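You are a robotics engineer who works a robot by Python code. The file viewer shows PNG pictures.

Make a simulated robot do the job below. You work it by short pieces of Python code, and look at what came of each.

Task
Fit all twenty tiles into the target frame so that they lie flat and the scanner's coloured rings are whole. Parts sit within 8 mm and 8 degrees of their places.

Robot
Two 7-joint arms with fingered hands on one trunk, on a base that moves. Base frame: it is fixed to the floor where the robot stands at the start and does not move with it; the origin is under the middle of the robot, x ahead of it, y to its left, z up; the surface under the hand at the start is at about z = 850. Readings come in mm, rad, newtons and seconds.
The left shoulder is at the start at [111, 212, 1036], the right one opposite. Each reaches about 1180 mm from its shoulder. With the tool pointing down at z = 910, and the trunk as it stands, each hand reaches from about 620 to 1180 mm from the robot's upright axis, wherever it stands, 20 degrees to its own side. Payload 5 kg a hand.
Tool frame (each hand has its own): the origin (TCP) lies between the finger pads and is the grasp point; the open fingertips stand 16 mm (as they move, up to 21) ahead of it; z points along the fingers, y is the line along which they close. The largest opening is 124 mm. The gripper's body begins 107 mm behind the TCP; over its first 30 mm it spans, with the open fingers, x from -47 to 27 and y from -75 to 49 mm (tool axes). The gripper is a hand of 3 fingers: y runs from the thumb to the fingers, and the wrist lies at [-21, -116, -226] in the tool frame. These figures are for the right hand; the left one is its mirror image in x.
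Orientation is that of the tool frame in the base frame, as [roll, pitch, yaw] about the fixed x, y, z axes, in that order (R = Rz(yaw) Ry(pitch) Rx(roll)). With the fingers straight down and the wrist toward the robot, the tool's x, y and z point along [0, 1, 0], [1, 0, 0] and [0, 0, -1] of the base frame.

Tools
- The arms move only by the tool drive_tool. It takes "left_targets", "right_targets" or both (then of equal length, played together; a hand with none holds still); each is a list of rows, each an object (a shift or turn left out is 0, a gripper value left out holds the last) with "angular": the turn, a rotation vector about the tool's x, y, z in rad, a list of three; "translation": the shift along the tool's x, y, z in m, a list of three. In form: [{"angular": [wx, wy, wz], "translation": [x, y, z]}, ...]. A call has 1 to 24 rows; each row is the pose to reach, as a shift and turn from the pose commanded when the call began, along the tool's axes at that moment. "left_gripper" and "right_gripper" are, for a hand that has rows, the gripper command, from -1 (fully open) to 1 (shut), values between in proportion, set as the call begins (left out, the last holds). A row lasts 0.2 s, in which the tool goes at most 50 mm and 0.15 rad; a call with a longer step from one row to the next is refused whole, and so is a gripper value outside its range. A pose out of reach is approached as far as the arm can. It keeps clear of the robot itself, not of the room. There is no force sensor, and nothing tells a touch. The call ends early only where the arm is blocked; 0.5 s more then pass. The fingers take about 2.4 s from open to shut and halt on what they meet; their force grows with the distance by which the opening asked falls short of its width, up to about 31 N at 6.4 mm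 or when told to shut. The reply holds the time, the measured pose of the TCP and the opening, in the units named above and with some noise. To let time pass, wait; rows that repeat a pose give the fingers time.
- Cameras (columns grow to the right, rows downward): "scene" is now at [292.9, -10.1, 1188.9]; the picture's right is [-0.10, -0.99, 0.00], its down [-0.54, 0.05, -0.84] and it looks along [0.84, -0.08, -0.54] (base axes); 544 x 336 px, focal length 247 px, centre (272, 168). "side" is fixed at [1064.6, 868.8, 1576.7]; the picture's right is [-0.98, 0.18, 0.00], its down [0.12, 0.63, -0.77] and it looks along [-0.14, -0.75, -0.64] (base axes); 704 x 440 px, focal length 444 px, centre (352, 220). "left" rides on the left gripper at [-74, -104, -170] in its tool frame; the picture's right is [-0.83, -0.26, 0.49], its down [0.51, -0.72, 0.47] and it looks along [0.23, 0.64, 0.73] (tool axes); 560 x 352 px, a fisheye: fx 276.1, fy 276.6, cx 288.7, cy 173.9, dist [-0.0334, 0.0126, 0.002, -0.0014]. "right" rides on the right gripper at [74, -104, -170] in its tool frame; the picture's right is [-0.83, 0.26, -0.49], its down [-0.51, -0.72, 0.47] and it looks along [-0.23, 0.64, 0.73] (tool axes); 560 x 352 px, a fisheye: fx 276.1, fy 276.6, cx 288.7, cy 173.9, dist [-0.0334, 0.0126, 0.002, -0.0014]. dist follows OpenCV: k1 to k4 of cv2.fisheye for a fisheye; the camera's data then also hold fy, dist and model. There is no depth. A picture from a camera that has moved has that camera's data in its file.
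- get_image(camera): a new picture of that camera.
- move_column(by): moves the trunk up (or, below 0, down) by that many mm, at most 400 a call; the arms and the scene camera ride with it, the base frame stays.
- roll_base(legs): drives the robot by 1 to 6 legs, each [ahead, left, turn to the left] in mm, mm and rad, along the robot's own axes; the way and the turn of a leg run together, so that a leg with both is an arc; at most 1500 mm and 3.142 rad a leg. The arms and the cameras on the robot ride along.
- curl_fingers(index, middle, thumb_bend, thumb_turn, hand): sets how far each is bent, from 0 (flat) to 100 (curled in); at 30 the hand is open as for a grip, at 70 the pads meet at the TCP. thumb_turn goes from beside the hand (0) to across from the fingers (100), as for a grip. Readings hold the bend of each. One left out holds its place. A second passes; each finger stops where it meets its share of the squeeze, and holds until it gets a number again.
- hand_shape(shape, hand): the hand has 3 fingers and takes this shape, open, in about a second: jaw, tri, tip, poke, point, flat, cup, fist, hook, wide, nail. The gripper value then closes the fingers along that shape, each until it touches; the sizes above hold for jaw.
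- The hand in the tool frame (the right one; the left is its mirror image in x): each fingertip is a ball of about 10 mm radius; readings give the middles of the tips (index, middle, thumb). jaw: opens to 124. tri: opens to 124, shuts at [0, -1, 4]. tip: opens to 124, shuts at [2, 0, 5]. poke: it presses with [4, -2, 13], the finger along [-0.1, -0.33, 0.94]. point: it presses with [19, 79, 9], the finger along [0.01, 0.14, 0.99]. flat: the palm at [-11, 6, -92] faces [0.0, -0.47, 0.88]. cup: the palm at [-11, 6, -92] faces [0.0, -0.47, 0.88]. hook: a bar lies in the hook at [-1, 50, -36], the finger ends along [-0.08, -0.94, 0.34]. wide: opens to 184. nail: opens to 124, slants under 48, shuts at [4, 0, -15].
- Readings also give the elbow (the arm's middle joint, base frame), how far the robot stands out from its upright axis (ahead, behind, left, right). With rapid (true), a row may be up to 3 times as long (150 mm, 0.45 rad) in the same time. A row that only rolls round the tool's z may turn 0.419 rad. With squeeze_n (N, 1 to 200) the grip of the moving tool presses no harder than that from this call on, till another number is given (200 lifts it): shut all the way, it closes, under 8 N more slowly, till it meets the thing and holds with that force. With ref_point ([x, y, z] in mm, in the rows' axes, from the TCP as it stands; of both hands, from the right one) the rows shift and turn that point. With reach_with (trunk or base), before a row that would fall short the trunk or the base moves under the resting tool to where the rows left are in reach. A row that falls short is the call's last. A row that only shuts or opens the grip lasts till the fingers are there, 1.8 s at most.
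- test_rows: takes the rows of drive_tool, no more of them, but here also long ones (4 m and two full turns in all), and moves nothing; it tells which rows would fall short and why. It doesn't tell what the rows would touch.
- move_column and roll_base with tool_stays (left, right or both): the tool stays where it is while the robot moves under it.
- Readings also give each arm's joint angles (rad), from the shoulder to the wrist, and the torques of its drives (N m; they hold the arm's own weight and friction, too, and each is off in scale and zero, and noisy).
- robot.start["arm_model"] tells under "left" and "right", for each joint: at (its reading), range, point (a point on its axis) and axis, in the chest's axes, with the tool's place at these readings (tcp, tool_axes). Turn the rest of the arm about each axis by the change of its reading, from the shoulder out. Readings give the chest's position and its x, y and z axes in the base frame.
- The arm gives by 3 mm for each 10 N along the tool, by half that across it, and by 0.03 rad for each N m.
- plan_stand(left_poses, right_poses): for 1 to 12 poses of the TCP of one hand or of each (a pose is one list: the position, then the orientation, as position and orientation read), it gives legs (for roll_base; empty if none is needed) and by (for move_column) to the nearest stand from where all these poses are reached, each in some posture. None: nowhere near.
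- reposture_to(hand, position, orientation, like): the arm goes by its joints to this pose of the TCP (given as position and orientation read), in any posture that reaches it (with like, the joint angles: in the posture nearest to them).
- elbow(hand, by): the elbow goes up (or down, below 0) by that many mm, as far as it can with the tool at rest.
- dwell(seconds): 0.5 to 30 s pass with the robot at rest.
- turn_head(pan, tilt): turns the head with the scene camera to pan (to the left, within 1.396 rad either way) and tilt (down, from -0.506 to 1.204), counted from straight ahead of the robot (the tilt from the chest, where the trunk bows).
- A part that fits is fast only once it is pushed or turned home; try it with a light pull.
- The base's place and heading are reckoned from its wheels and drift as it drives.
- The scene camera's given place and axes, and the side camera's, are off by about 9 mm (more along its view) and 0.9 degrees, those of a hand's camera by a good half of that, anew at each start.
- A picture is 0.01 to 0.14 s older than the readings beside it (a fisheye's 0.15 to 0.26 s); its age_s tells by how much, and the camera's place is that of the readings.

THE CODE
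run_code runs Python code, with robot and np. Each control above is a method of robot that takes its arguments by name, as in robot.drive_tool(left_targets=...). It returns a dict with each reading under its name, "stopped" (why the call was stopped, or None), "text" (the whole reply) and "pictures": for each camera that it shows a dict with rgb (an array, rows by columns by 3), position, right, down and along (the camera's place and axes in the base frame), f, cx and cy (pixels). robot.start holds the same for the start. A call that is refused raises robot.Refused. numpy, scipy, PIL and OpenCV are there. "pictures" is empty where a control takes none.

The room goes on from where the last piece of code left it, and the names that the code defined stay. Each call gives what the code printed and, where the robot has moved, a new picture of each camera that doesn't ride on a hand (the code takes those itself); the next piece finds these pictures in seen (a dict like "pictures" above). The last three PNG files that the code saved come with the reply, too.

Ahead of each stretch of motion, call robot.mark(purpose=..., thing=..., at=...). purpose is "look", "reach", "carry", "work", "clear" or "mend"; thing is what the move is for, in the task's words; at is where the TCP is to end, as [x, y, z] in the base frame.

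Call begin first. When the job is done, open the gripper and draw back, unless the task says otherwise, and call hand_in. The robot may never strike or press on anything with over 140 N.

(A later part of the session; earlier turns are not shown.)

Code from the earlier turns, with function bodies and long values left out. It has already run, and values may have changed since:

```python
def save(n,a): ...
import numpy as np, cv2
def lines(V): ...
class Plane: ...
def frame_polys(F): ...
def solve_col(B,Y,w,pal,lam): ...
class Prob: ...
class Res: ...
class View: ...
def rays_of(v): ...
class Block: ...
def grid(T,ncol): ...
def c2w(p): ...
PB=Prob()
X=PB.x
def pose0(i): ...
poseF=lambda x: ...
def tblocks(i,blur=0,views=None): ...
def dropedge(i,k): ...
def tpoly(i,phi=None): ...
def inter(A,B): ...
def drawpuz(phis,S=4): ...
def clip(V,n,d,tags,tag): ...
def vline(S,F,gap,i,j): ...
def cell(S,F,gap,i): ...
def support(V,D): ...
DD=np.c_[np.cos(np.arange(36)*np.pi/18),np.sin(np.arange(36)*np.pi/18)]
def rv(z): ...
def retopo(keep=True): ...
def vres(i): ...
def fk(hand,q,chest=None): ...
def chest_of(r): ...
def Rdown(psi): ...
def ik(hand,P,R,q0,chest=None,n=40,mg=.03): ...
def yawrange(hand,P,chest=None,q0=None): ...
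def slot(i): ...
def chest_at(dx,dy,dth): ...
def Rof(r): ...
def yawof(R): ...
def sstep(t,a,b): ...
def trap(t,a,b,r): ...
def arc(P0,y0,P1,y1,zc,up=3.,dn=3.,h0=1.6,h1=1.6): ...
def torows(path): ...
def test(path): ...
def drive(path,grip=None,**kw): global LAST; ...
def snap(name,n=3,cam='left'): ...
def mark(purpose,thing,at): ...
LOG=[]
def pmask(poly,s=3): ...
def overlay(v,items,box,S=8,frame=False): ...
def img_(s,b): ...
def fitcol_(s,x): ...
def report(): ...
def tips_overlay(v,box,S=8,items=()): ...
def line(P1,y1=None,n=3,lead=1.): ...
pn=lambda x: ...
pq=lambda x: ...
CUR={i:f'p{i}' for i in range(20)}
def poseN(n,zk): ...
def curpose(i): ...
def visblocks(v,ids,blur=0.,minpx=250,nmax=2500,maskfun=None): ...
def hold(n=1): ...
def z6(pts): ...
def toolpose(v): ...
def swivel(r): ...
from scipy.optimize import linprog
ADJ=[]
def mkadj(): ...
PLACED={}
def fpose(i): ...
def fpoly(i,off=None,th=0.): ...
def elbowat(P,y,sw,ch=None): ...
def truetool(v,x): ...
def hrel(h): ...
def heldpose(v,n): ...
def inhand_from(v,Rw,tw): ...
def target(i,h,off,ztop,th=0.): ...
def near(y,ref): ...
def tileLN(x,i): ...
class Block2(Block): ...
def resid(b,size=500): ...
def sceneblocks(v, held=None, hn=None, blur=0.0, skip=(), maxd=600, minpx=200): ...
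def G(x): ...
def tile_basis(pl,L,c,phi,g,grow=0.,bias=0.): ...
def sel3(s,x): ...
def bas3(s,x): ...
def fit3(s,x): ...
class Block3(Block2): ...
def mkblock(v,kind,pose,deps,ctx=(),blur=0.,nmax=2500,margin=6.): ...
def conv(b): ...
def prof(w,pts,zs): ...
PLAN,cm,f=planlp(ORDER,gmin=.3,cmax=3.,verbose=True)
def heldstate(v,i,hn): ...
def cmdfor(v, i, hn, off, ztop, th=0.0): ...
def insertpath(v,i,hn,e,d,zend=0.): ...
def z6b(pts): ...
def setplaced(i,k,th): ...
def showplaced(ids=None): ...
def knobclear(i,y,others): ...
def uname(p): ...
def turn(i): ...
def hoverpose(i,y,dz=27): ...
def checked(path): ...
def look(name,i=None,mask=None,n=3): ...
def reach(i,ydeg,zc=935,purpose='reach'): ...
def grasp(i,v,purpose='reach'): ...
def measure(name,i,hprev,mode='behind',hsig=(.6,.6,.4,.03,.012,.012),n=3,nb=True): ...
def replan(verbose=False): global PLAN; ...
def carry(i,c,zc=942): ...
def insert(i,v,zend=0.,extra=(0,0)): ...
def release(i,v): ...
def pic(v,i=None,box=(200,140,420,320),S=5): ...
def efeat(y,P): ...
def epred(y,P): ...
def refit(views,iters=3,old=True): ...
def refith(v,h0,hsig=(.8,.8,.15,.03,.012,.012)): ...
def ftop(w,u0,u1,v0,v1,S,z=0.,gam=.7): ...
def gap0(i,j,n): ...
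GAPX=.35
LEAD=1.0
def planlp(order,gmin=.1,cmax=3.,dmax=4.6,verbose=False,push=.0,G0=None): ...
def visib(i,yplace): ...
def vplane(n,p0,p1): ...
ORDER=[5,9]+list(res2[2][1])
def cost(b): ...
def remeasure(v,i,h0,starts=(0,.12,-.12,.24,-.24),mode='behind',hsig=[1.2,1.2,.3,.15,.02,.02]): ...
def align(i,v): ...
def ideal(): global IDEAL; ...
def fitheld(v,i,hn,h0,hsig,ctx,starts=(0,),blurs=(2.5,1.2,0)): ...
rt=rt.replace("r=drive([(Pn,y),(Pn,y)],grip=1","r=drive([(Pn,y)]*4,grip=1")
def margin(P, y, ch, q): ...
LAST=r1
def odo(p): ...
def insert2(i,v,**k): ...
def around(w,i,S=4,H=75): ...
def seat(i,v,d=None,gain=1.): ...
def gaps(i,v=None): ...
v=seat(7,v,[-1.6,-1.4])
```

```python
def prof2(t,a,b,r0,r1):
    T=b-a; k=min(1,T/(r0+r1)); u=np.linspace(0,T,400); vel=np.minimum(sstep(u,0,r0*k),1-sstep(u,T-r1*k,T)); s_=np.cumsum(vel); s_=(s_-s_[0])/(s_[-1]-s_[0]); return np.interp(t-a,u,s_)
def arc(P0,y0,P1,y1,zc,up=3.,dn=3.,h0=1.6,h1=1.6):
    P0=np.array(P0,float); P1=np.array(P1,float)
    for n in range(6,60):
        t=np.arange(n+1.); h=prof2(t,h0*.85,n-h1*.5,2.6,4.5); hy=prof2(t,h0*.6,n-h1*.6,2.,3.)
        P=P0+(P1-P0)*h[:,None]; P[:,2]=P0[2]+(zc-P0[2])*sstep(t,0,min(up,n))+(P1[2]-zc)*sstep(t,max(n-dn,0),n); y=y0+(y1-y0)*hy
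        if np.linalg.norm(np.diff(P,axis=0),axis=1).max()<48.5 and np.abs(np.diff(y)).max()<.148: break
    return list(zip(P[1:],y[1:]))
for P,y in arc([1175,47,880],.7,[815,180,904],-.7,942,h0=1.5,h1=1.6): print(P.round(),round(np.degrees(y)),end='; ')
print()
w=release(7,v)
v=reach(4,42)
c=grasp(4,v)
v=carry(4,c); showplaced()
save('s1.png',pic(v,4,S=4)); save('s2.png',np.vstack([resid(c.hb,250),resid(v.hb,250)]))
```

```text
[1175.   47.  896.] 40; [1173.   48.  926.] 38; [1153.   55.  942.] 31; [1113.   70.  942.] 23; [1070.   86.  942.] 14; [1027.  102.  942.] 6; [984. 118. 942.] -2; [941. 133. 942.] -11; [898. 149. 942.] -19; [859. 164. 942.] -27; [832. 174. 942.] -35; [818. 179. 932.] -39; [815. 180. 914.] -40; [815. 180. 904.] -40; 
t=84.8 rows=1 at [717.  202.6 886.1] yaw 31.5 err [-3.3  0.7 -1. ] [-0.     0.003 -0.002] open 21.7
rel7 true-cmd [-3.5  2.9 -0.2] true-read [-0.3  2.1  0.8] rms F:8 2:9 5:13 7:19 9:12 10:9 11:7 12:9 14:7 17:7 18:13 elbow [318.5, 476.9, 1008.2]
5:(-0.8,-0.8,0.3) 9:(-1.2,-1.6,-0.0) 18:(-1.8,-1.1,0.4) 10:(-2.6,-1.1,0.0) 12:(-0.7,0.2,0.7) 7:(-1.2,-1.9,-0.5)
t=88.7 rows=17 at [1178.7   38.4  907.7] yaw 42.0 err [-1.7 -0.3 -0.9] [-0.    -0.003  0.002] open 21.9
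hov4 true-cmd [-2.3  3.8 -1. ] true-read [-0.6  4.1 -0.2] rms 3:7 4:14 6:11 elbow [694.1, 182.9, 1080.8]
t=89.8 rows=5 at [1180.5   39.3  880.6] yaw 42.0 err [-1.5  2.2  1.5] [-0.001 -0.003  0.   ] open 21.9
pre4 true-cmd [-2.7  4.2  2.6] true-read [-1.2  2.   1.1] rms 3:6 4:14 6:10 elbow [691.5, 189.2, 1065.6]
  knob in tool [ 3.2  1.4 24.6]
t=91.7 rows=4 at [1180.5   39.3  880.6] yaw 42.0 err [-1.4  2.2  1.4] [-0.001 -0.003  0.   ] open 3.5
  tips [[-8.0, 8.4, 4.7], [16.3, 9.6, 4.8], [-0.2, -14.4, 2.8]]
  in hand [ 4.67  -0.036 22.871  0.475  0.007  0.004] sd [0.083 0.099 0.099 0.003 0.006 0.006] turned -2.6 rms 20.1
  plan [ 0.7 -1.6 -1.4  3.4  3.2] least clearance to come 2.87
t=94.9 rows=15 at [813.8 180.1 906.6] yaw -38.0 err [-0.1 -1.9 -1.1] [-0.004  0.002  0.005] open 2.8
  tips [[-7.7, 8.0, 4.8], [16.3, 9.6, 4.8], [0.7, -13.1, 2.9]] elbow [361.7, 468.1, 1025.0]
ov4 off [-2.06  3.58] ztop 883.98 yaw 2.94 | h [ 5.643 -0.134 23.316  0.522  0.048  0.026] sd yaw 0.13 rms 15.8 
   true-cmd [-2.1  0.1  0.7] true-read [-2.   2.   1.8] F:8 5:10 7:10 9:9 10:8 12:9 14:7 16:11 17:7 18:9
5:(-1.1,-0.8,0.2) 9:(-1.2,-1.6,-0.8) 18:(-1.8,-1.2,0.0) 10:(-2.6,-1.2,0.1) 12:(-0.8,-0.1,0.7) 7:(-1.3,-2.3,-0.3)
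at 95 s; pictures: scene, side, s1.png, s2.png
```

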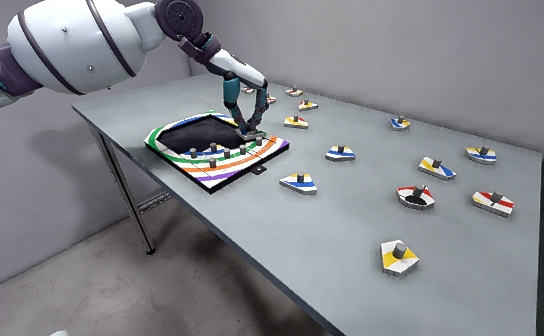

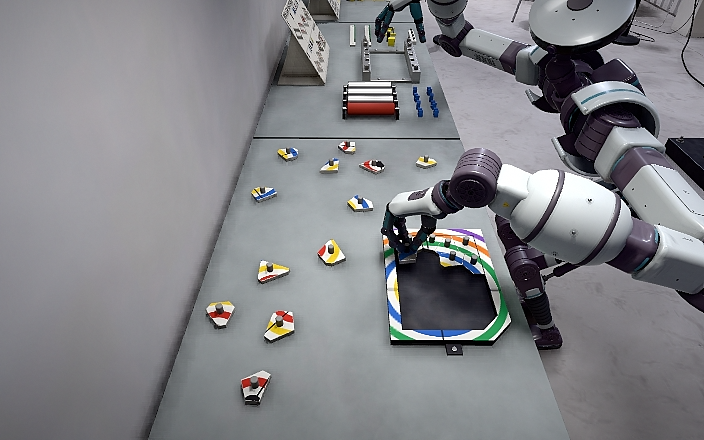

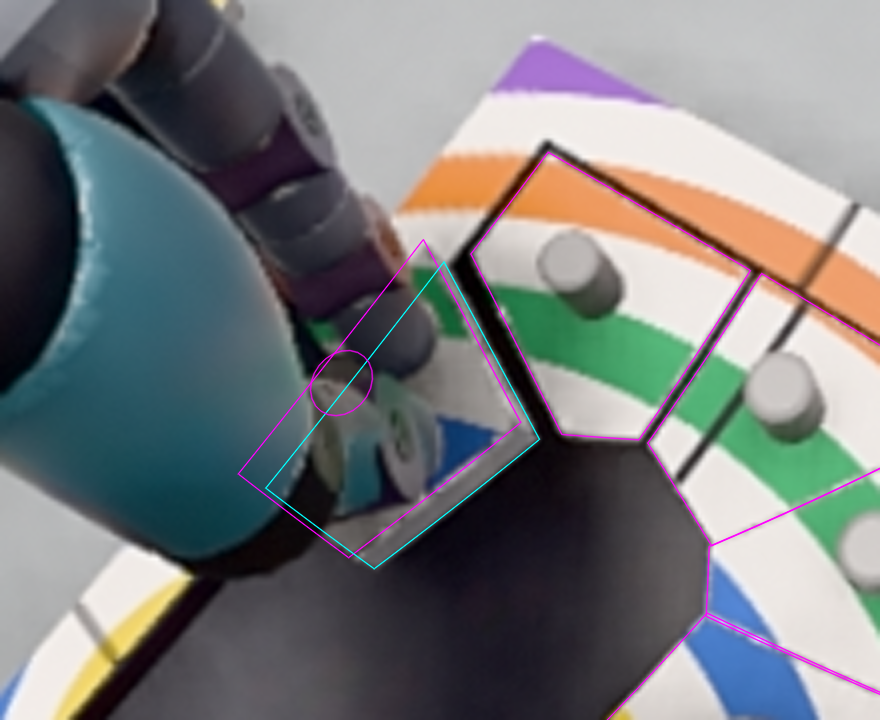

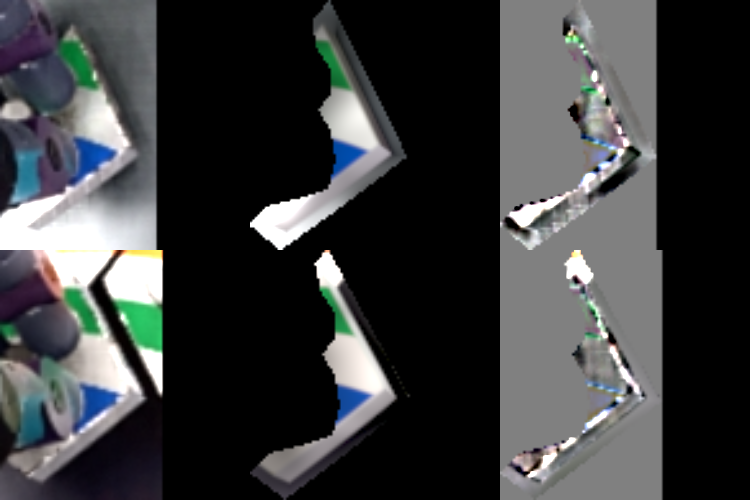

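```python
rt=rt.replace("dk=R@np.r_[(kt-KT)[:2]*.8,0]; dk[2]=0;","dk=R@((kt-KT)*.8); dk[2]=np.clip(dk[2],-2.5,0);")
rt=rt.replace("P=CMD['P']+(k-R@KT-t); P0","P=CMD['P']+(k-R@KT-t)-[0,0,.7]; P0"); exec(rt)
v=insert2(4,v); print(gaps(4,v))
save('s0.png',around(v,4))
```

```text
plan [ 0.7 -1.6 -1.4  3.   3.2] 2.89
t=96.6 rows=8 at [815.3 174.1 887.1] yaw -41.0 err [-1.5  0.3  0.6] [-0.004  0.     0.003] open 2.7
  tips [[-7.7, 8.0, 4.8], [16.3, 9.6, 4.8], [0.7, -13.1, 2.9]]
dn4 off [-0.21 -2.01] ztop 863.49 yaw -0.8 | h [ 5.028  0.304 23.673  0.508  0.006  0.002] sd yaw 0.19 rms 14.8 
   true-cmd [-3.   1.1  0.1] true-read [-1.5  0.8 -0.5] F:8 5:10 7:10 9:9 10:9 12:9 14:7 16:11 17:7 18:10 19:7
  -> off [-0.2 -1.9] z -1.1 yaw -0.4 h [ 5.171  0.285 23.766  0.515  0.006 -0.   ] torque change [ 0.2 -1.  -0.4  0.8 -0.  -0.  -0.2]
5:(-1.1,-0.8,0.2) 9:(-1.1,-1.7,-0.9) 18:(-1.9,-1.2,0.2) 10:(-2.6,-1.2,-0.0) 12:(-0.9,-0.7,0.1) 7:(-1.3,-2.3,-0.3)
{104: 0.7, 12: -0.1}
at 97 s; pictures: scene, side, s0.png
```

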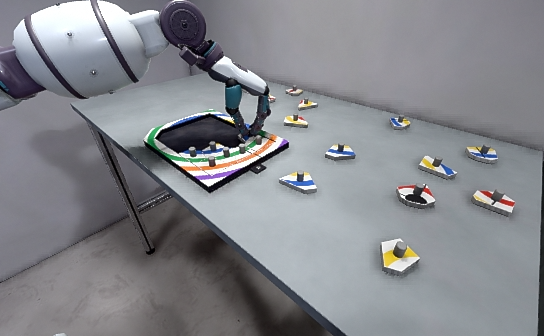

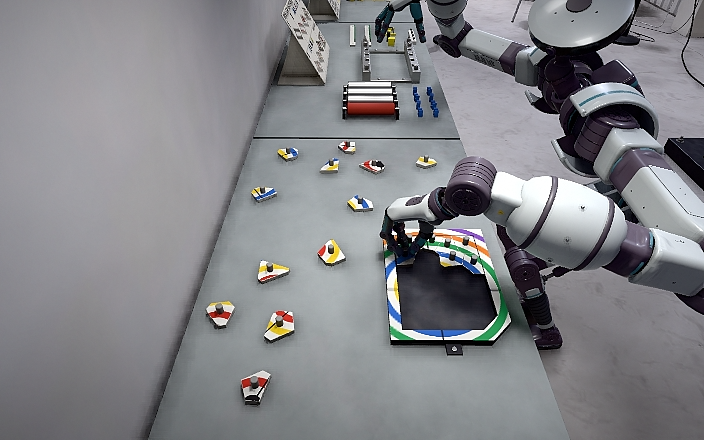

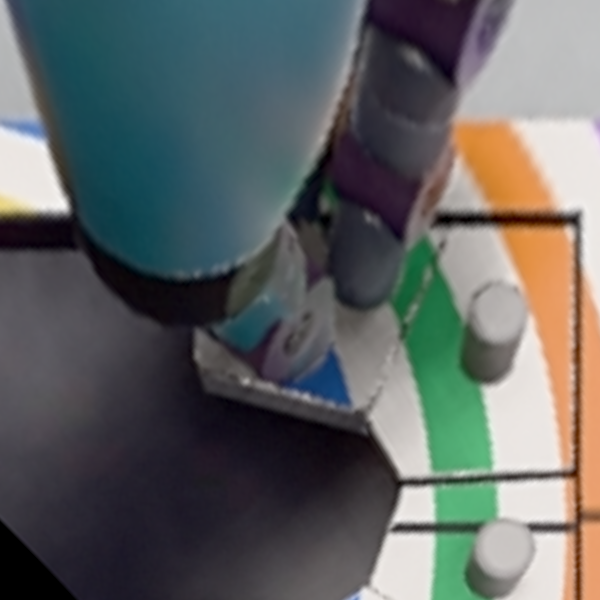

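```python
w=release(4,v)
v=reach(8,-8)
c=grasp(8,v)
v=carry(8,c); showplaced()
save('s1.png',pic(v,8,S=4)); save('s2.png',np.vstack([resid(c.hb,250),resid(v.hb,250)]))
```

```text
t=98.0 rows=1 at [815.3 174.1 887.1] yaw -41.0 err [-1.5  0.5  0.1] [-0.003  0.002  0.003] open 20.4
rel4 true-cmd [-3.   1.4 -0.2] true-read [-1.6  0.9 -0.3] rms F:8 4:16 5:10 6:11 7:10 9:9 10:8 12:9 13:7 14:7 16:10 17:7 18:9 19:7 elbow [359.8, 468.8, 1017.9]
5:(-1.1,-0.8,0.2) 9:(-1.1,-1.7,-0.9) 18:(-1.9,-1.2,0.2) 10:(-2.6,-1.2,-0.0) 12:(-0.9,-0.7,0.1) 7:(-1.3,-2.3,-0.3) 4:(-0.8,-1.1,-0.9)
t=101.9 rows=18 at [1041.2 -326.6  907.3] yaw -8.0 err [-0.4  1.  -1.1] [ 0.001 -0.005  0.003] open 19.8
hov8 true-cmd [-1.8  1.2  2.3] true-read [-1.3  0.2  3.4] rms 6:8 8:10 elbow [719.2, 92.9, 1073.5]
t=103.0 rows=5 at [1040.8 -326.6  876.6] yaw -8.0 err [0.  0.8 2.6] [ 0.001 -0.005  0.001] open 20.1
pre8 true-cmd [-0.9  2.   3.8] true-read [-0.9  1.1  1.2] rms 8:12 elbow [721.3, 95.7, 1055.7]
  knob in tool [ 2.8  0.7 21.8]
t=104.3 rows=4 at [1040.  -327.2  876. ] yaw -8.0 err [0.2 1.  2.6] [-0.    -0.003  0.001] open 0.8
  tips [[-9.8, 14.0, 5.0], [16.1, 10.1, 7.0], [0.2, -12.0, 3.6]]
  in hand [ 3.693  2.944 20.465 -1.151  0.     0.003] sd [0.061 0.08  0.098 0.003 0.005 0.005] turned 0.6 rms 11.4
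  plan [-1.   1.7  0.6  9.7  2.1] least clearance to come 2.15
t=108.3 rows=19 at [775.4 199.3 904. ] yaw 55.1 err [-1.6  0.2 -0.5] [ 0.003  0.003 -0.001] open 1.4
  tips [[-7.8, 11.1, 4.7], [14.9, 9.7, 5.3], [-0.4, -11.7, 2.8]] elbow [423.3, 449.3, 1031.3]
ov8 off [-1.69 10.43] ztop 885.39 yaw 1.25 | h [ 4.498  3.38  20.414 -1.129  0.034 -0.025] sd yaw 0.2 rms 21.4 
   true-cmd [-2.9  3.8  1.8] true-read [-1.4  3.6  2.3] F:8 2:9 3:8 4:9 5:10 7:11 9:9 10:13 11:7 12:9 18:12
5:(-1.1,-1.0,-0.1) 9:(-1.3,-1.9,-0.1) 18:(-1.7,-1.3,0.2) 10:(-2.8,-1.2,0.1) 12:(-1.1,-0.6,0.2) 7:(-1.4,-2.2,-0.3) 4:(-1.1,-0.7,-0.4)
at 108 s; pictures: scene, side, s1.png, s2.png
```

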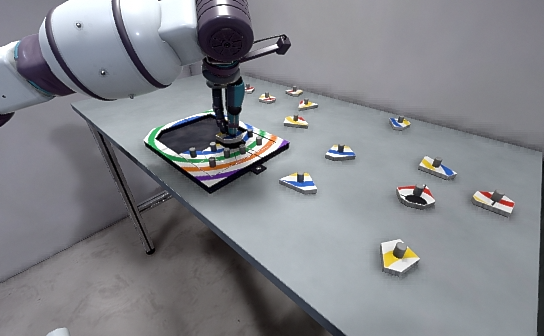

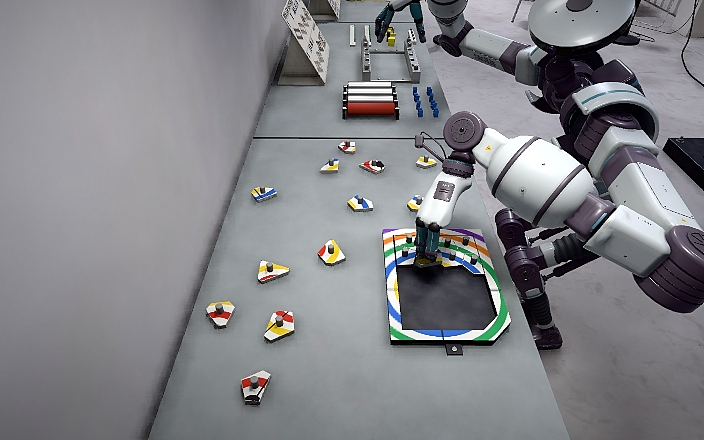

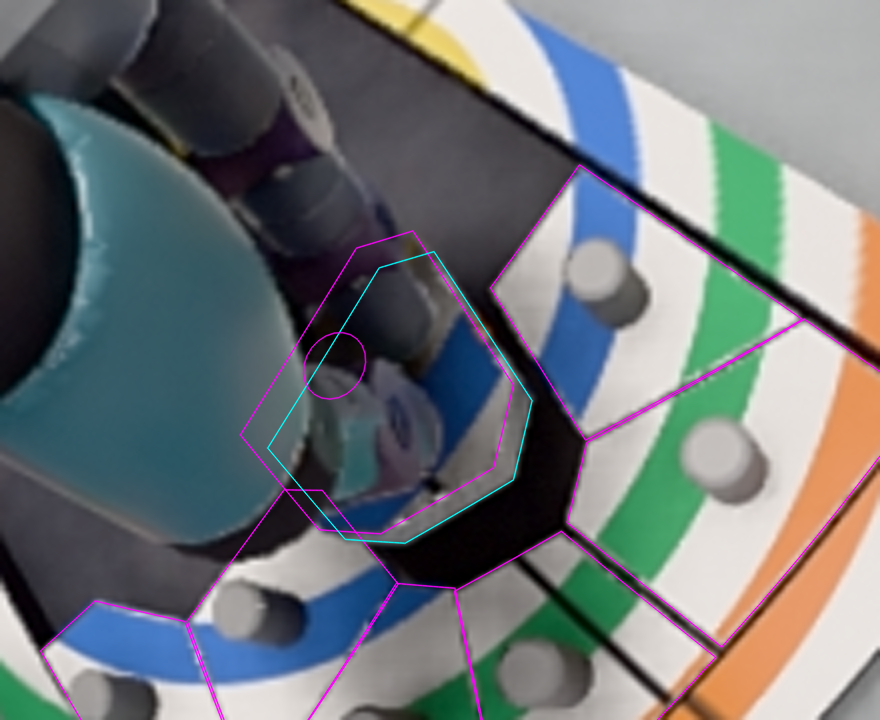

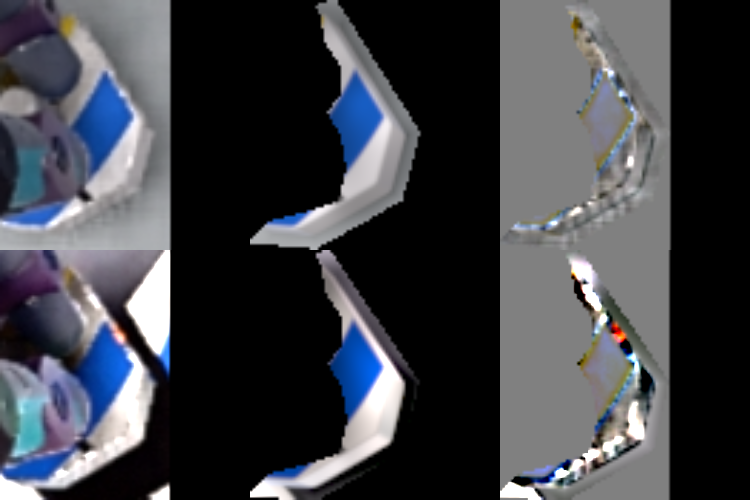

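```python
_plan0=planlp
def entry(i,d,cmax=3.2,smax=18.):
    # nearest point to d from which the tile goes down with the most room
    A=[];b=[]
    for p,q,n in ADJ:
        if i not in(p,q): continue
        j=q if p==i else p
        if j>=100 or j in PLACED: nn=n if p==i else -n; A.append([nn[0],nn[1],1,0]); b.append(gap0(p,q,n)+(LEAD if j>=100 else 0))
    for u in DD[::2]: A.append([u[0],u[1],0,-1]); b.append(u@d)
    s=linprog([0,0,-1,.03],A_ub=A,b_ub=b,bounds=[(None,None)]*2+[(None,cmax),(0,smax)]); return s.x[:3]
def replan(verbose=False):
    global PLAN
    i=[j for j in ORDER if j not in PLACED][0]; e=entry(i,IDEAL[i][:2]); PLAN={i:np.r_[IDEAL[i][:2],e]}; return e[2]
k0=rt.index("def replan"); k1=rt.index("def carry"); rt=rt[:k0]+rt[k1:]
rt=rt.replace("(e+(d-e)*.6,zf+1.2),(d,zf+.7),(d,zf+zend),(d,zf+zend)]","*[(e+(d-e)*s_,zf+1.2) for s_ in ([.25,.65] if np.linalg.norm(d-e)>8 else [.6])],(d,zf+.7),(d,zf+zend),(d,zf+zend)]"); exec(rt)
replan(); print(PLAN)
v=insert2(8,v); print(gaps(8,v))
save('s0.png',around(v,8))
```

```text
{8: array([-0.922, -2.185,  1.385, 15.686,  2.768])}
  plan [-0.9 -2.2  1.4 15.7  2.8] 2.77
t=110.6 rows=9 at [773.6 186.6 883.1] yaw 53.9 err [-1.2  2.6  0.9] [ 0.002 -0.     0.004] open 1.3
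  tips [[-9.0, 10.5, 4.9], [16.6, 9.2, 5.2], [-0.4, -11.7, 2.8]]
dn8 off [-1.58 -2.39] ztop 863.05 yaw 1.81 | h [ 4.696  3.222 20.531 -1.102  0.002  0.002] sd yaw 0.27 rms 21.0 
   true-cmd [-3.3  3.9  0.5] true-read [-2.2  1.3 -0.4] F:8 2:9 3:7 4:9 5:9 7:9 9:8 10:13 11:7 12:9 18:11
  -> off [-1.6 -2.4] z -1.4 yaw 1.8 h [ 4.702  3.22  20.534 -1.102  0.002  0.002] torque change [-2.  -1.  -1.3  1.3  0.6  0.4  0. ]
5:(-1.4,-0.8,-0.2) 9:(-1.3,-1.9,-0.1) 18:(-1.6,-1.3,0.2) 10:(-3.0,-1.1,-0.0) 12:(0.3,-1.0,0.5) 7:(-1.4,-2.1,0.2) 4:(-0.7,-0.7,0.2)
{4: 0.7, 7: 0.1, 18: -0.0, 10: -0.1, 12: 0.4}
at 111 s; pictures: scene, side, s0.png
```

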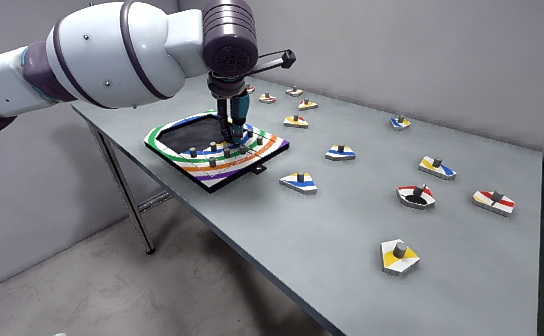

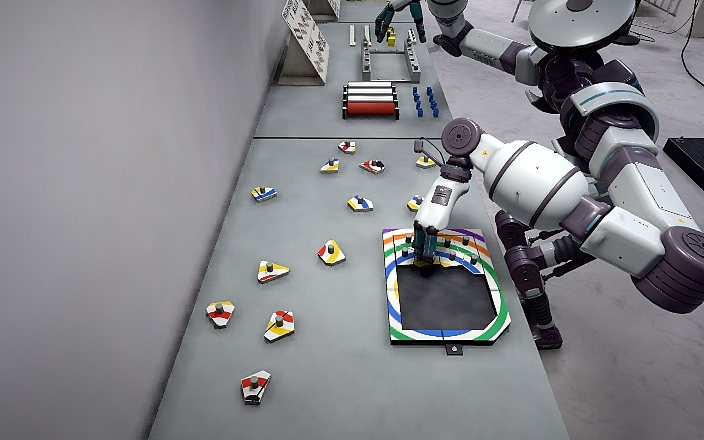

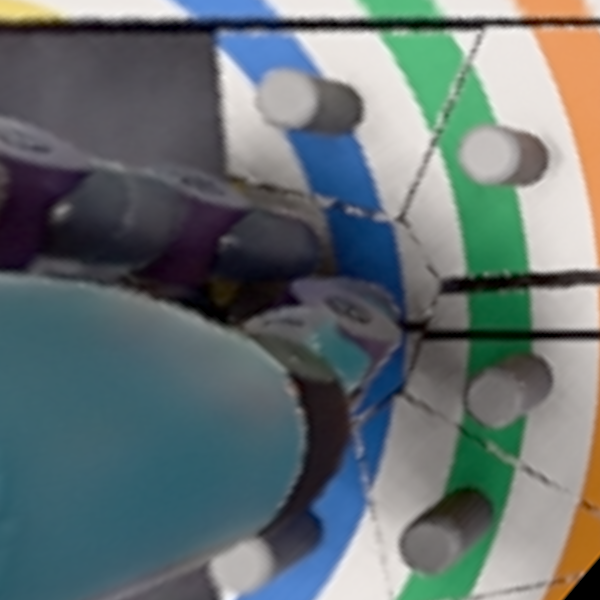

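```python
w=release(8,v)
v=reach(19,-115)
c=grasp(19,v)
v=carry(19,c); showplaced()
save('s1.png',pic(v,19,S=4)); save('s2.png',np.vstack([resid(c.hb,250),resid(v.hb,250)]))
```

```text
t=112.1 rows=1 at [773.6 186.6 883.1] yaw 53.9 err [-2.   0.3  0.9] [ 0.003 -0.001  0.004] open 24.6
rel8 true-cmd [-3.1  2.7  0.1] true-read [-1.1  2.4 -0.8] rms F:8 0:9 2:9 3:7 4:10 5:10 7:13 8:18 9:8 10:14 11:7 12:10 18:13 elbow [426.1, 449.4, 1029.1]
5:(-1.4,-0.8,-0.2) 9:(-1.3,-1.9,-0.1) 18:(-1.6,-1.3,0.2) 10:(-3.0,-1.1,-0.0) 12:(0.3,-1.0,0.5) 7:(-1.4,-2.1,0.2) 4:(-0.7,-0.7,0.2) 8:(-1.1,-2.8,0.5)
t=116.7 rows=20 at [ 660.2 -151.   935. ] yaw -90.8 err [-0.7  0.3  2.6] [ 0.002 -0.002  0.002] open 18.6
t=118.2 rows=6 at [ 644.8 -196.8  905.6] yaw -115.0 err [-1.4 -1.3 -0.5] [-0.001 -0.003  0.001] open 18.6
hov19 true-cmd [-5.   1.  -0.4] true-read [-3.7  2.3  0.2] rms 15:8 16:14 19:9 elbow [612.4, 318.3, 1055.2]
t=119.4 rows=5 at [ 644.9 -197.5  879.2] yaw -115.0 err [-0.5  0.3 -0.5] [-0.003 -0.002  0.003] open 18.6
pre19 true-cmd [-3.4  2.2  1.7] true-read [-2.9  1.9  2.2] rms 16:12 19:12 elbow [612.5, 320.2, 1041.7]
  knob in tool [ 3.2  3.5 22.2]
t=120.7 rows=4 at [ 643.8 -198.7  878.2] yaw -115.0 err [-0.6  0.2 -0.1] [-0.003 -0.002  0.003] open 1.3
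  tips [[-9.2, 9.1, 4.7], [15.8, 11.8, 5.8], [0.4, -10.9, 3.1]]
  in hand [ 4.039  1.387 19.662 -0.956  0.01  -0.011] sd [0.086 0.112 0.099 0.005 0.007 0.007] turned 1.3 rms 9.1
  plan [-1.3 -1.8 -0.3  0.4  3.2] least clearance to come 3.2
t=125.0 rows=19 at [711.  201.2 942. ] yaw 23.6 err [-3.4  1.4  0.7] [-0.001 -0.001  0.004] open 1.6
t=126.4 rows=6 at [718.9 248.  903. ] yaw 44.0 err [-1.2 -0.1  1.6] [ 0.     0.001 -0.002] open 1.6
  tips [[-9.2, 9.1, 4.7], [16.1, 11.0, 3.7], [-1.2, -11.4, 3.7]] elbow [307.8, 478.1, 1022.2]
ov19 off [-1.04  1.95] ztop 883.62 yaw 0.71 | h [ 4.936  3.477 19.732 -0.942  0.046 -0.047] sd yaw 0.41 rms 11.7 
   true-cmd [-2.5  2.8  0.3] true-read [-1.3  2.9 -1.3] F:8 4:10 5:10 7:11 8:10 9:13 10:9 11:7 12:9 18:9
5:(-1.1,-0.8,0.1) 9:(-1.2,-1.8,0.0) 18:(-1.6,-1.1,0.2) 10:(-2.7,-1.1,0.0) 12:(0.6,-1.0,0.3) 7:(-1.3,-2.2,-0.3) 4:(-0.5,-0.7,0.2) 8:(-0.5,-3.0,0.3)
at 126 s; pictures: scene, side, s1.png, s2.png
```

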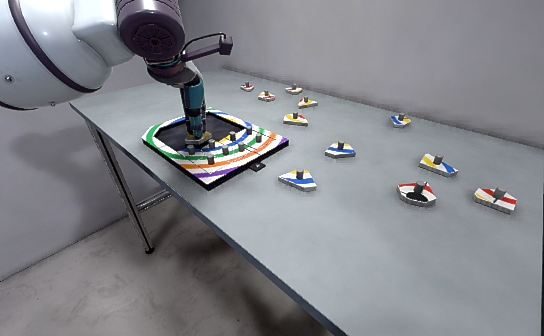

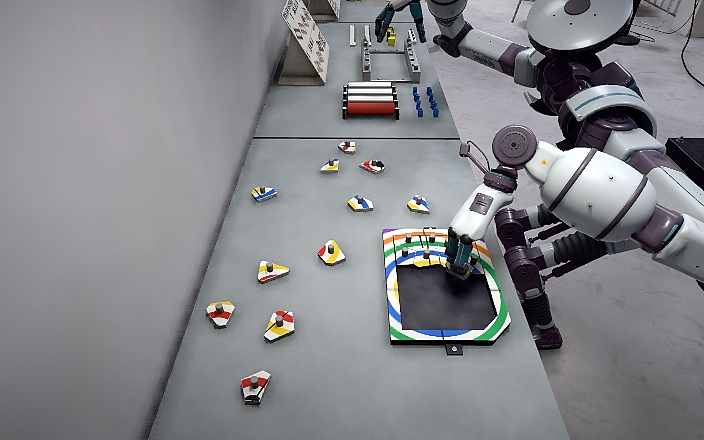

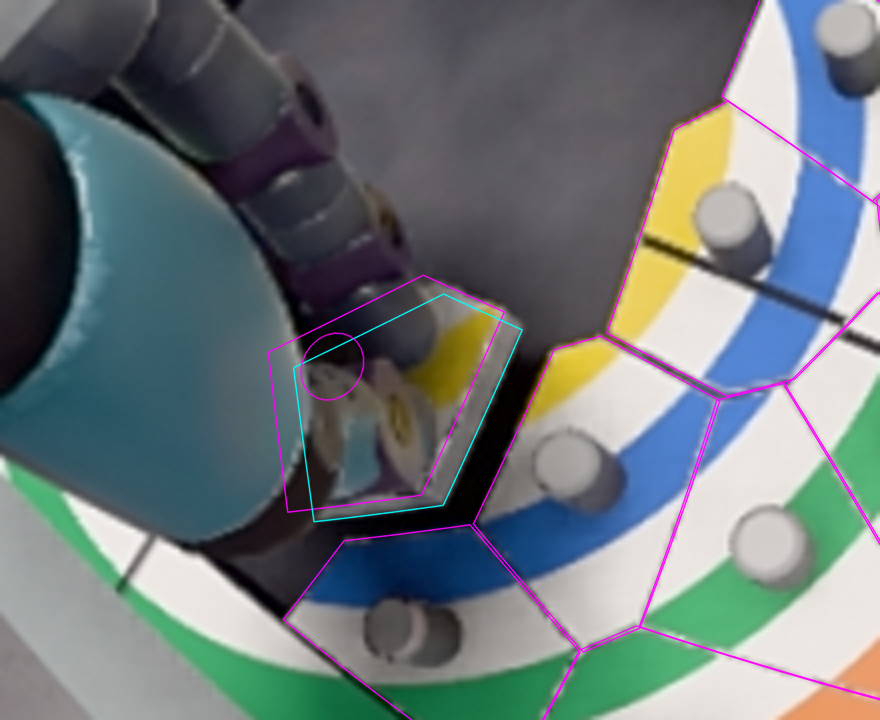

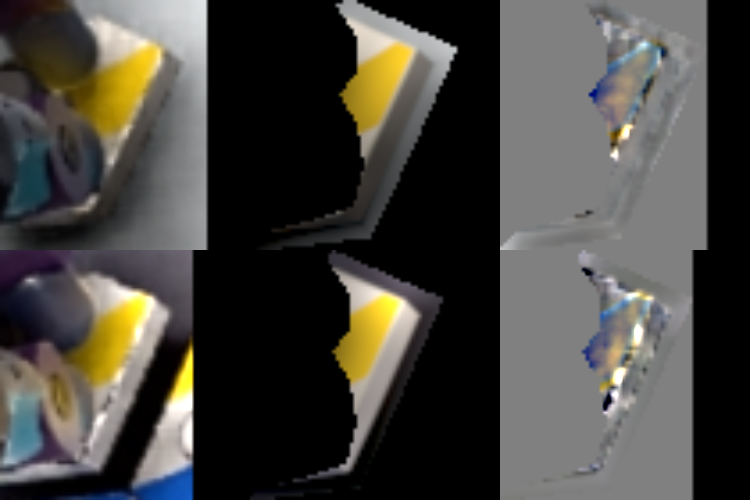

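```python
v=insert2(19,v); print(gaps(19,v))
save('s0.png',around(v,19))
```

```text
plan [-1.3 -1.8 -0.   0.2  3.2] 3.2
t=128.1 rows=8 at [717.8 244.3 883.8] yaw 43.3 err [-1.2  1.8  0.6] [ 0.    -0.     0.003] open 1.6
  tips [[-9.2, 9.1, 4.7], [16.1, 11.0, 3.7], [-1.2, -11.4, 3.7]]
dn19 off [-1.67 -1.02] ztop 864.62 yaw 1.01 | h [ 5.164  3.302 19.734 -0.928 -0.001  0.002] sd yaw 0.5 rms 20.7 
   true-cmd [-2.3  3.7  0.5] true-read [-1.1  1.9 -0.1] F:8 4:9 5:10 7:10 8:9 9:13 10:9 11:7 12:9 18:9
  -> off [-1.7 -1. ] z 0.2 yaw 1.0 h [ 5.171  3.295 19.726 -0.928 -0.001  0.003] torque change [-0.8  1.   0.3  1.2  0.2 -0.1 -0. ]
5:(-0.9,-0.9,0.3) 9:(-1.2,-1.7,-0.0) 18:(-1.4,-1.1,0.1) 10:(-2.7,-1.1,0.1) 12:(0.6,-0.9,0.4) 7:(-1.2,-2.2,-0.3) 4:(-0.4,-0.9,-0.2) 8:(-0.3,-3.0,0.4)
{7: 1.9, 9: 0.8}
at 128 s; pictures: scene, side, s0.png
```

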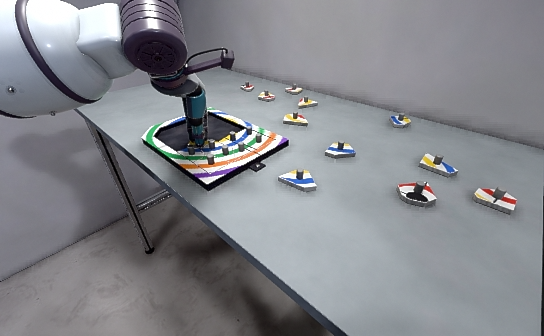

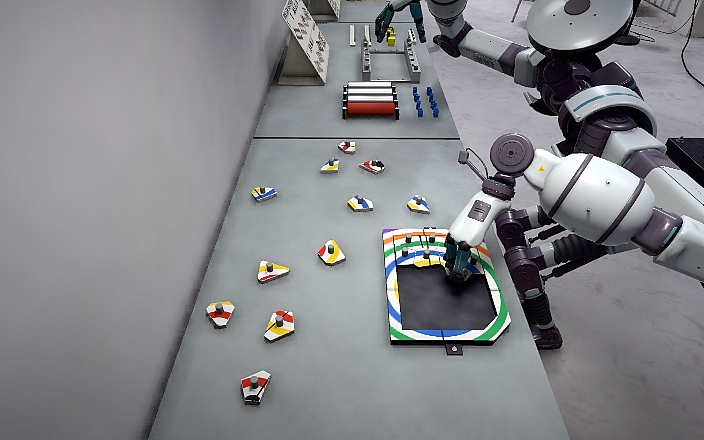

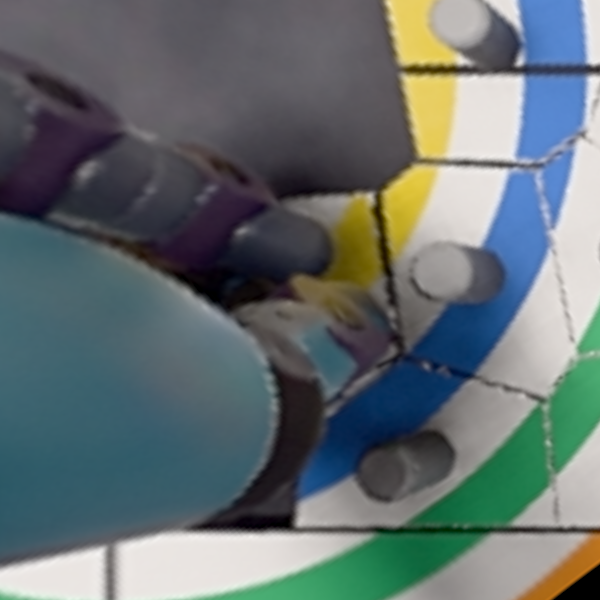

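```python
w=release(19,v)
v=reach(6,-15)
c=grasp(6,v)
v=carry(6,c); showplaced()
save('s1.png',pic(v,6,S=3))
```

```text
t=129.8 rows=1 at [717.8 244.3 883.8] yaw 43.3 err [-1.3  1.8  0.4] [ 0.     0.001 -0.001] open 24.2
rel19 true-cmd [-2.3  3.7 -0.2] true-read [-1.1  2.  -0.5] rms F:9 0:8 2:8 4:9 5:10 7:12 8:9 9:14 10:9 11:7 12:9 18:10 19:19 elbow [307.6, 478.5, 1023.4]
5:(-0.9,-0.9,0.3) 9:(-1.2,-1.7,-0.0) 18:(-1.4,-1.1,0.1) 10:(-2.7,-1.1,0.1) 12:(0.6,-0.9,0.4) 7:(-1.2,-2.2,-0.3) 4:(-0.4,-0.9,-0.2) 8:(-0.3,-3.0,0.4) 19:(-1.7,-1.4,1.2)
t=134.1 rows=19 at [1123.8 -133.8  906.9] yaw -15.0 err [-0.4  3.1 -0.3] [ 0.003 -0.001  0.005] open 21.2
hov6 true-cmd [-0.7  4.6  0.5] true-read [-0.3  1.5  0.8] rms 1:9 6:10 13:8 elbow [695.0, 191.0, 1023.3]
t=135.4 rows=5 at [1124.1 -136.   878.4] yaw -15.0 err [-1.7  1.   0.8] [ 0.003 -0.001  0.005] open 21.2
pre6 true-cmd [-1.4  3.6  3. ] true-read [0.4 2.6 2.2] rms 6:12 13:8 elbow [691.0, 194.3, 1010.2]
  knob in tool [ 5.   1.9 22.8]
t=136.7 rows=4 at [1124.7 -135.2  876.9] yaw -15.0 err [-1.4  1.9  1.1] [ 0.003 -0.001  0.005] open 5.5
  tips [[-9.5, 9.4, 5.1], [16.5, 12.1, 5.4], [0.0, -13.4, 2.7]]
  in hand [ 4.803  0.856 21.579 -0.919  0.019 -0.002] sd [0.066 0.084 0.098 0.003 0.006 0.006] turned -0.5 rms 12.2
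  plan [-0.7 -2.1  1.5  5.4  3.2] least clearance to come 3.2
t=141.0 rows=20 at [696.4 292.6 904.9] yaw 41.9 err [-4.2 -0.8  1.2] [ 0.003 -0.001 -0.003] open 4.3
  tips [[-9.0, 8.0, 4.0], [15.3, 12.4, 3.8], [0.0, -11.2, 2.8]] elbow [251.7, 477.1, 1012.1]
ov6 off [-0.84  7.25] ztop 884.07 yaw 1.92 | h [ 6.192  3.047 21.499 -0.884  0.019 -0.   ] sd yaw 0.17 rms 16.7 
   true-cmd [-4.   2.6  0.6] true-read [ 0.3  3.4 -0.5] F:10 4:9 5:9 7:10 8:9 9:10 10:9 11:7 12:10 18:9 19:9
5:(-0.9,-0.7,0.3) 9:(-1.2,-1.7,-0.1) 18:(-1.5,-1.1,0.1) 10:(-2.5,-1.1,0.0) 12:(0.8,-0.9,0.4) 7:(-1.2,-2.1,-0.0) 4:(-0.4,-0.8,-0.3) 8:(-0.3,-3.0,0.2) 19:(-1.8,-1.7,1.8)
at 141 s; pictures: scene, side, s1.png
```

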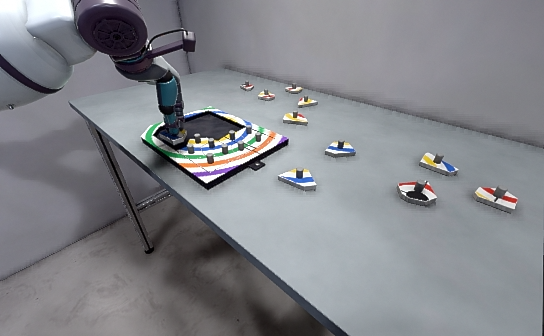

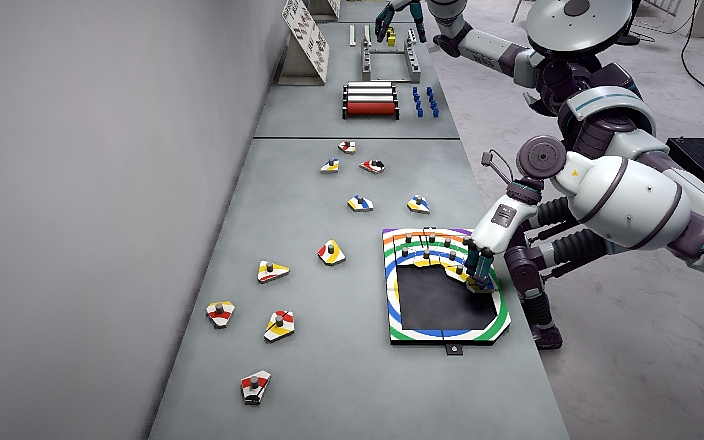

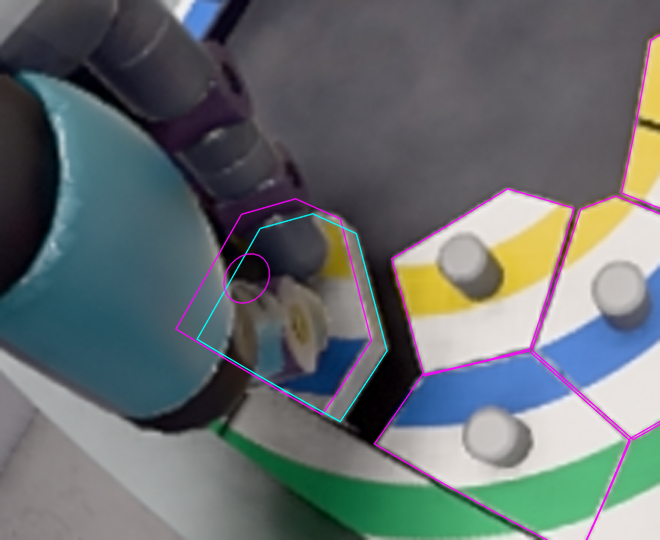

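```python
v=insert2(6,v,extra=(-.5,-.6)); print(gaps(6,v))
save('s0.png',around(v,6))
```

```text
plan [-0.7 -2.1  1.5  5.4  3.2] 3.2
t=143.0 rows=9 at [693.9 282.7 885.3] yaw 40.0 err [-2.6  2.3  1.2] [0.002 0.001 0.005] open 4.2
  tips [[-9.0, 8.0, 4.0], [15.3, 12.4, 3.8], [0.0, -11.2, 2.8]]
dn6 off [-1.15 -1.78] ztop 863.55 yaw 0.28 | h [ 6.022  2.477 21.81  -0.886  0.001  0.001] sd yaw 0.24 rms 18.8 
   true-cmd [-3.3  4.1  0. ] true-read [-0.7  1.8 -1.2] F:10 4:9 5:9 7:10 8:9 9:10 10:9 11:7 12:9 18:10 19:9
  -> off [-1.1 -1.7] z -0.9 yaw 0.1 h [ 6.028  2.54  21.767 -0.89   0.001  0.002] torque change [-2.3  2.6 -0.8  0.1  0.2  0.  -0. ]
5:(-0.9,-0.7,0.2) 9:(-1.2,-1.7,0.0) 18:(-1.5,-1.1,0.3) 10:(-2.5,-1.1,-0.0) 12:(0.8,-0.9,0.4) 7:(-1.2,-2.1,-0.1) 4:(-0.2,-0.8,-0.2) 8:(-0.3,-2.9,0.3) 19:(-1.1,-3.0,0.6)
{102: -0.4, 9: 1.0, 19: 1.7}
at 143 s; pictures: scene, side, s0.png
```

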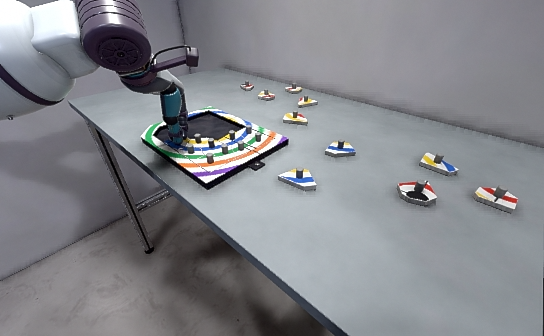

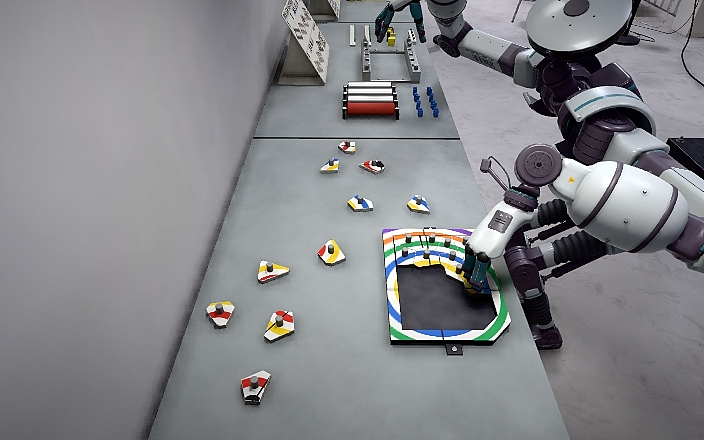

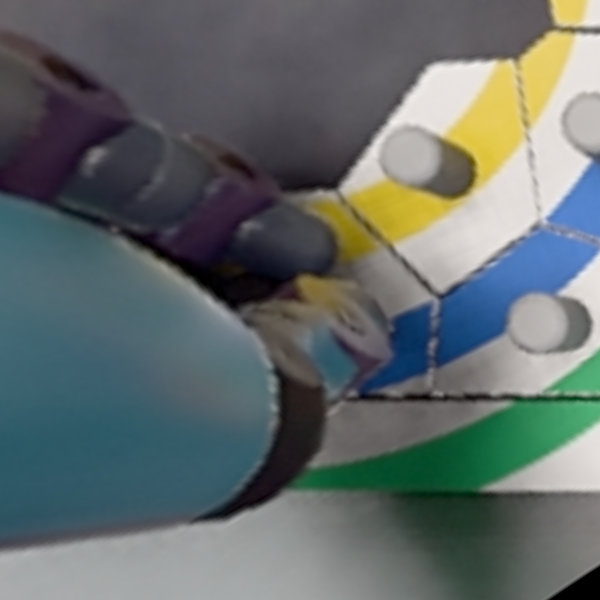

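```python
w=release(6,v)
v=reach(14,35)
c=grasp(14,v)
v=carry(14,c); showplaced()
save('s1.png',pic(v,14,S=3))
```

```text
t=144.5 rows=1 at [693.9 282.7 885.3] yaw 40.0 err [-2.7  2.3  1.2] [0.003 0.002 0.005] open 21.0
rel6 true-cmd [-3.3  4.1  0. ] true-read [-0.6  1.8 -1.2] rms F:9 4:9 5:10 6:17 7:10 8:9 9:11 10:9 11:7 12:9 18:10 19:9 elbow [242.5, 479.5, 1012.6]
5:(-0.9,-0.7,0.2) 9:(-1.2,-1.7,0.0) 18:(-1.5,-1.1,0.3) 10:(-2.5,-1.1,-0.0) 12:(0.8,-0.9,0.4) 7:(-1.2,-2.1,-0.1) 4:(-0.2,-0.8,-0.2) 8:(-0.3,-2.9,0.3) 19:(-1.1,-3.0,0.6) 6:(-1.2,-2.8,0.0)
t=147.8 rows=15 at [877.5 -44.4 906.5] yaw 35.0 err [-0.5  2.6  1.4] [-0.002  0.001  0.002] open 21.2
hov14 true-cmd [-1.4  4.2 -0.2] true-read [-0.9  1.5 -1.6] rms F:10 3:7 5:15 7:12 9:14 10:13 12:10 13:7 14:17 16:9 18:13 elbow [615.7, 309.2, 1057.7]
t=149.0 rows=5 at [877.4 -45.3 879.1] yaw 35.0 err [-1.4  0.7  1.3] [-0.002  0.001  0.002] open 21.2
pre14 true-cmd [-1.5  4.1  1.7] true-read [-0.1  3.4  0.4] rms F:9 2:10 3:8 5:14 9:13 10:13 12:10 13:7 14:14 16:9 18:12 elbow [615.9, 314.0, 1042.6]
  knob in tool [ 3.8  1.6 22.2]
t=150.8 rows=4 at [877.4 -45.3 879.1] yaw 35.0 err [-1.4  0.8  1.6] [-0.002  0.001  0.002] open 5.3
  tips [[-8.7, 9.5, 6.0], [15.8, 9.9, 5.4], [0.0, -14.4, 2.8]]
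  in hand [ 3.898  0.019 20.939  0.085  0.001  0.006] sd [0.114 0.106 0.099 0.005 0.007 0.007] turned -0.3 rms 18.8
  plan [-0.6 -3.   1.6 -0.5  3.2] least clearance to come 3.2
t=154.2 rows=16 at [702.1 344.1 904.2] yaw -15.7 err [-4.6 -2.3 -0.8] [0.004 0.002 0.006] open 4.4
  tips [[-8.2, 9.0, 5.4], [15.8, 9.9, 5.4], [0.0, -14.4, 2.8]] elbow [181.8, 473.2, 994.1]
ov14 off [-0.96 -2.61] ztop 883.2 yaw 0.55 | h [ 4.448  0.195 21.203  0.091  0.012  0.019] sd yaw 0.18 rms 14.0 
   true-cmd [-4.5 -1.3  0.2] true-read [0.1 0.9 1. ] F:9 4:10 5:8 6:9 7:10 8:9 9:9 10:9 12:10 17:7 18:9 19:9
5:(-0.7,-0.8,0.2) 9:(-1.0,-1.7,-0.1) 18:(-1.3,-1.2,0.1) 10:(-2.3,-1.1,-0.0) 12:(0.9,-0.9,0.5) 7:(-0.9,-2.0,0.0) 4:(-0.1,-0.9,-0.1) 8:(-0.1,-3.0,0.2) 19:(-0.9,-3.0,0.6) 6:(-1.1,-2.8,0.1)
at 154 s; pictures: scene, side, s1.png
```

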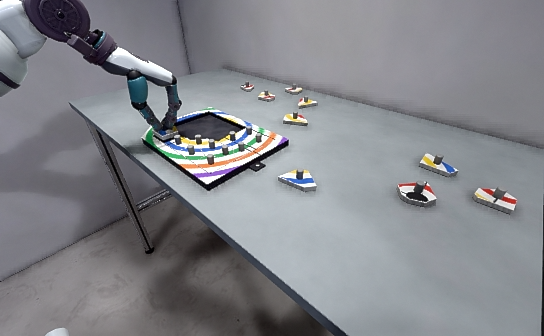

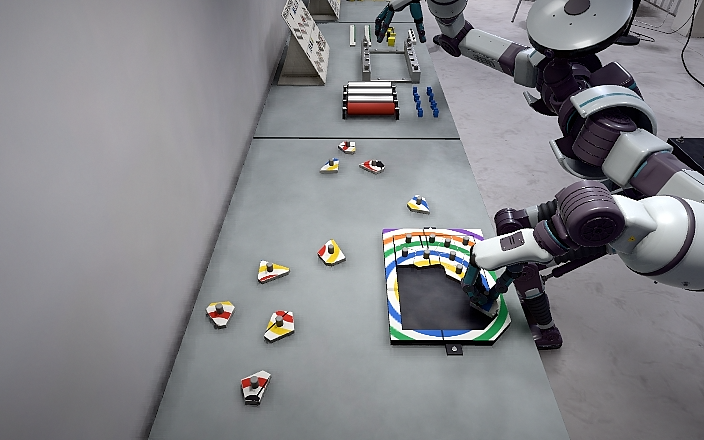

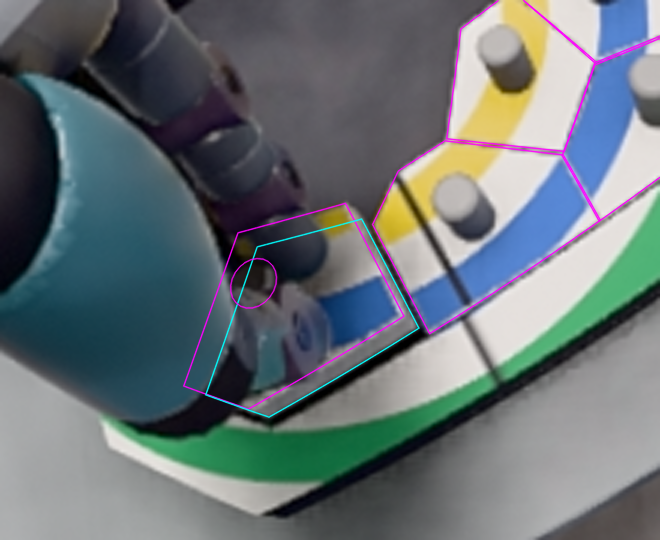

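```python
rt=rt.replace("max(np.linalg.norm(d-e),1.5)*.15; o,z,a=heldstate(v,i,v.hn);","max(np.linalg.norm(d-e),1.5)*.8; o,z,a=heldstate(v,i,v.hn); e=e+(e-o)/max(np.linalg.norm(e-o),2.5)*.6;"); exec(rt)
v=insert2(14,v); print(gaps(14,v))
save('s0.png',around(v,14))
```

```text
plan [-0.6 -3.   1.6 -0.4  3.2] 3.2
t=155.9 rows=8 at [701.7 343.3 885.5] yaw -16.2 err [-3.2 -0.1  1.3] [0.004 0.003 0.006] open 4.3
  tips [[-8.2, 9.0, 5.4], [15.8, 9.9, 5.4], [0.0, -14.4, 2.8]]
dn14 off [ 0.02 -0.09] ztop 864.61 yaw 0.16 | h [ 4.378  0.268 21.513  0.092 -0.003  0.019] sd yaw 0.21 rms 15.1 
   true-cmd [-2.7  1.9  0.6] true-read [ 0.5  2.  -0.7] F:8 4:9 5:9 6:9 7:10 8:9 9:9 10:9 11:7 12:10 17:7 18:9 19:9
  -> off [ 0.  -0.1] z 0.1 yaw 0.2 h [ 4.378  0.269 21.516  0.092 -0.003  0.019] torque change [-0.6  0.1 -0.4  0.9 -0.  -0.2 -0.1]
5:(-0.7,-0.8,0.2) 9:(-1.0,-1.7,-0.2) 18:(-1.2,-1.3,-0.0) 10:(-2.2,-1.2,-0.2) 12:(0.9,-1.0,0.4) 7:(-0.9,-1.9,0.1) 4:(0.1,-0.9,-0.0) 8:(0.0,-3.0,0.2) 19:(-0.8,-2.9,0.9) 6:(-1.0,-2.8,0.1)
{6: 3.5, 101: 0.8, 102: 0.6}
at 156 s; pictures: scene, side, s0.png
```

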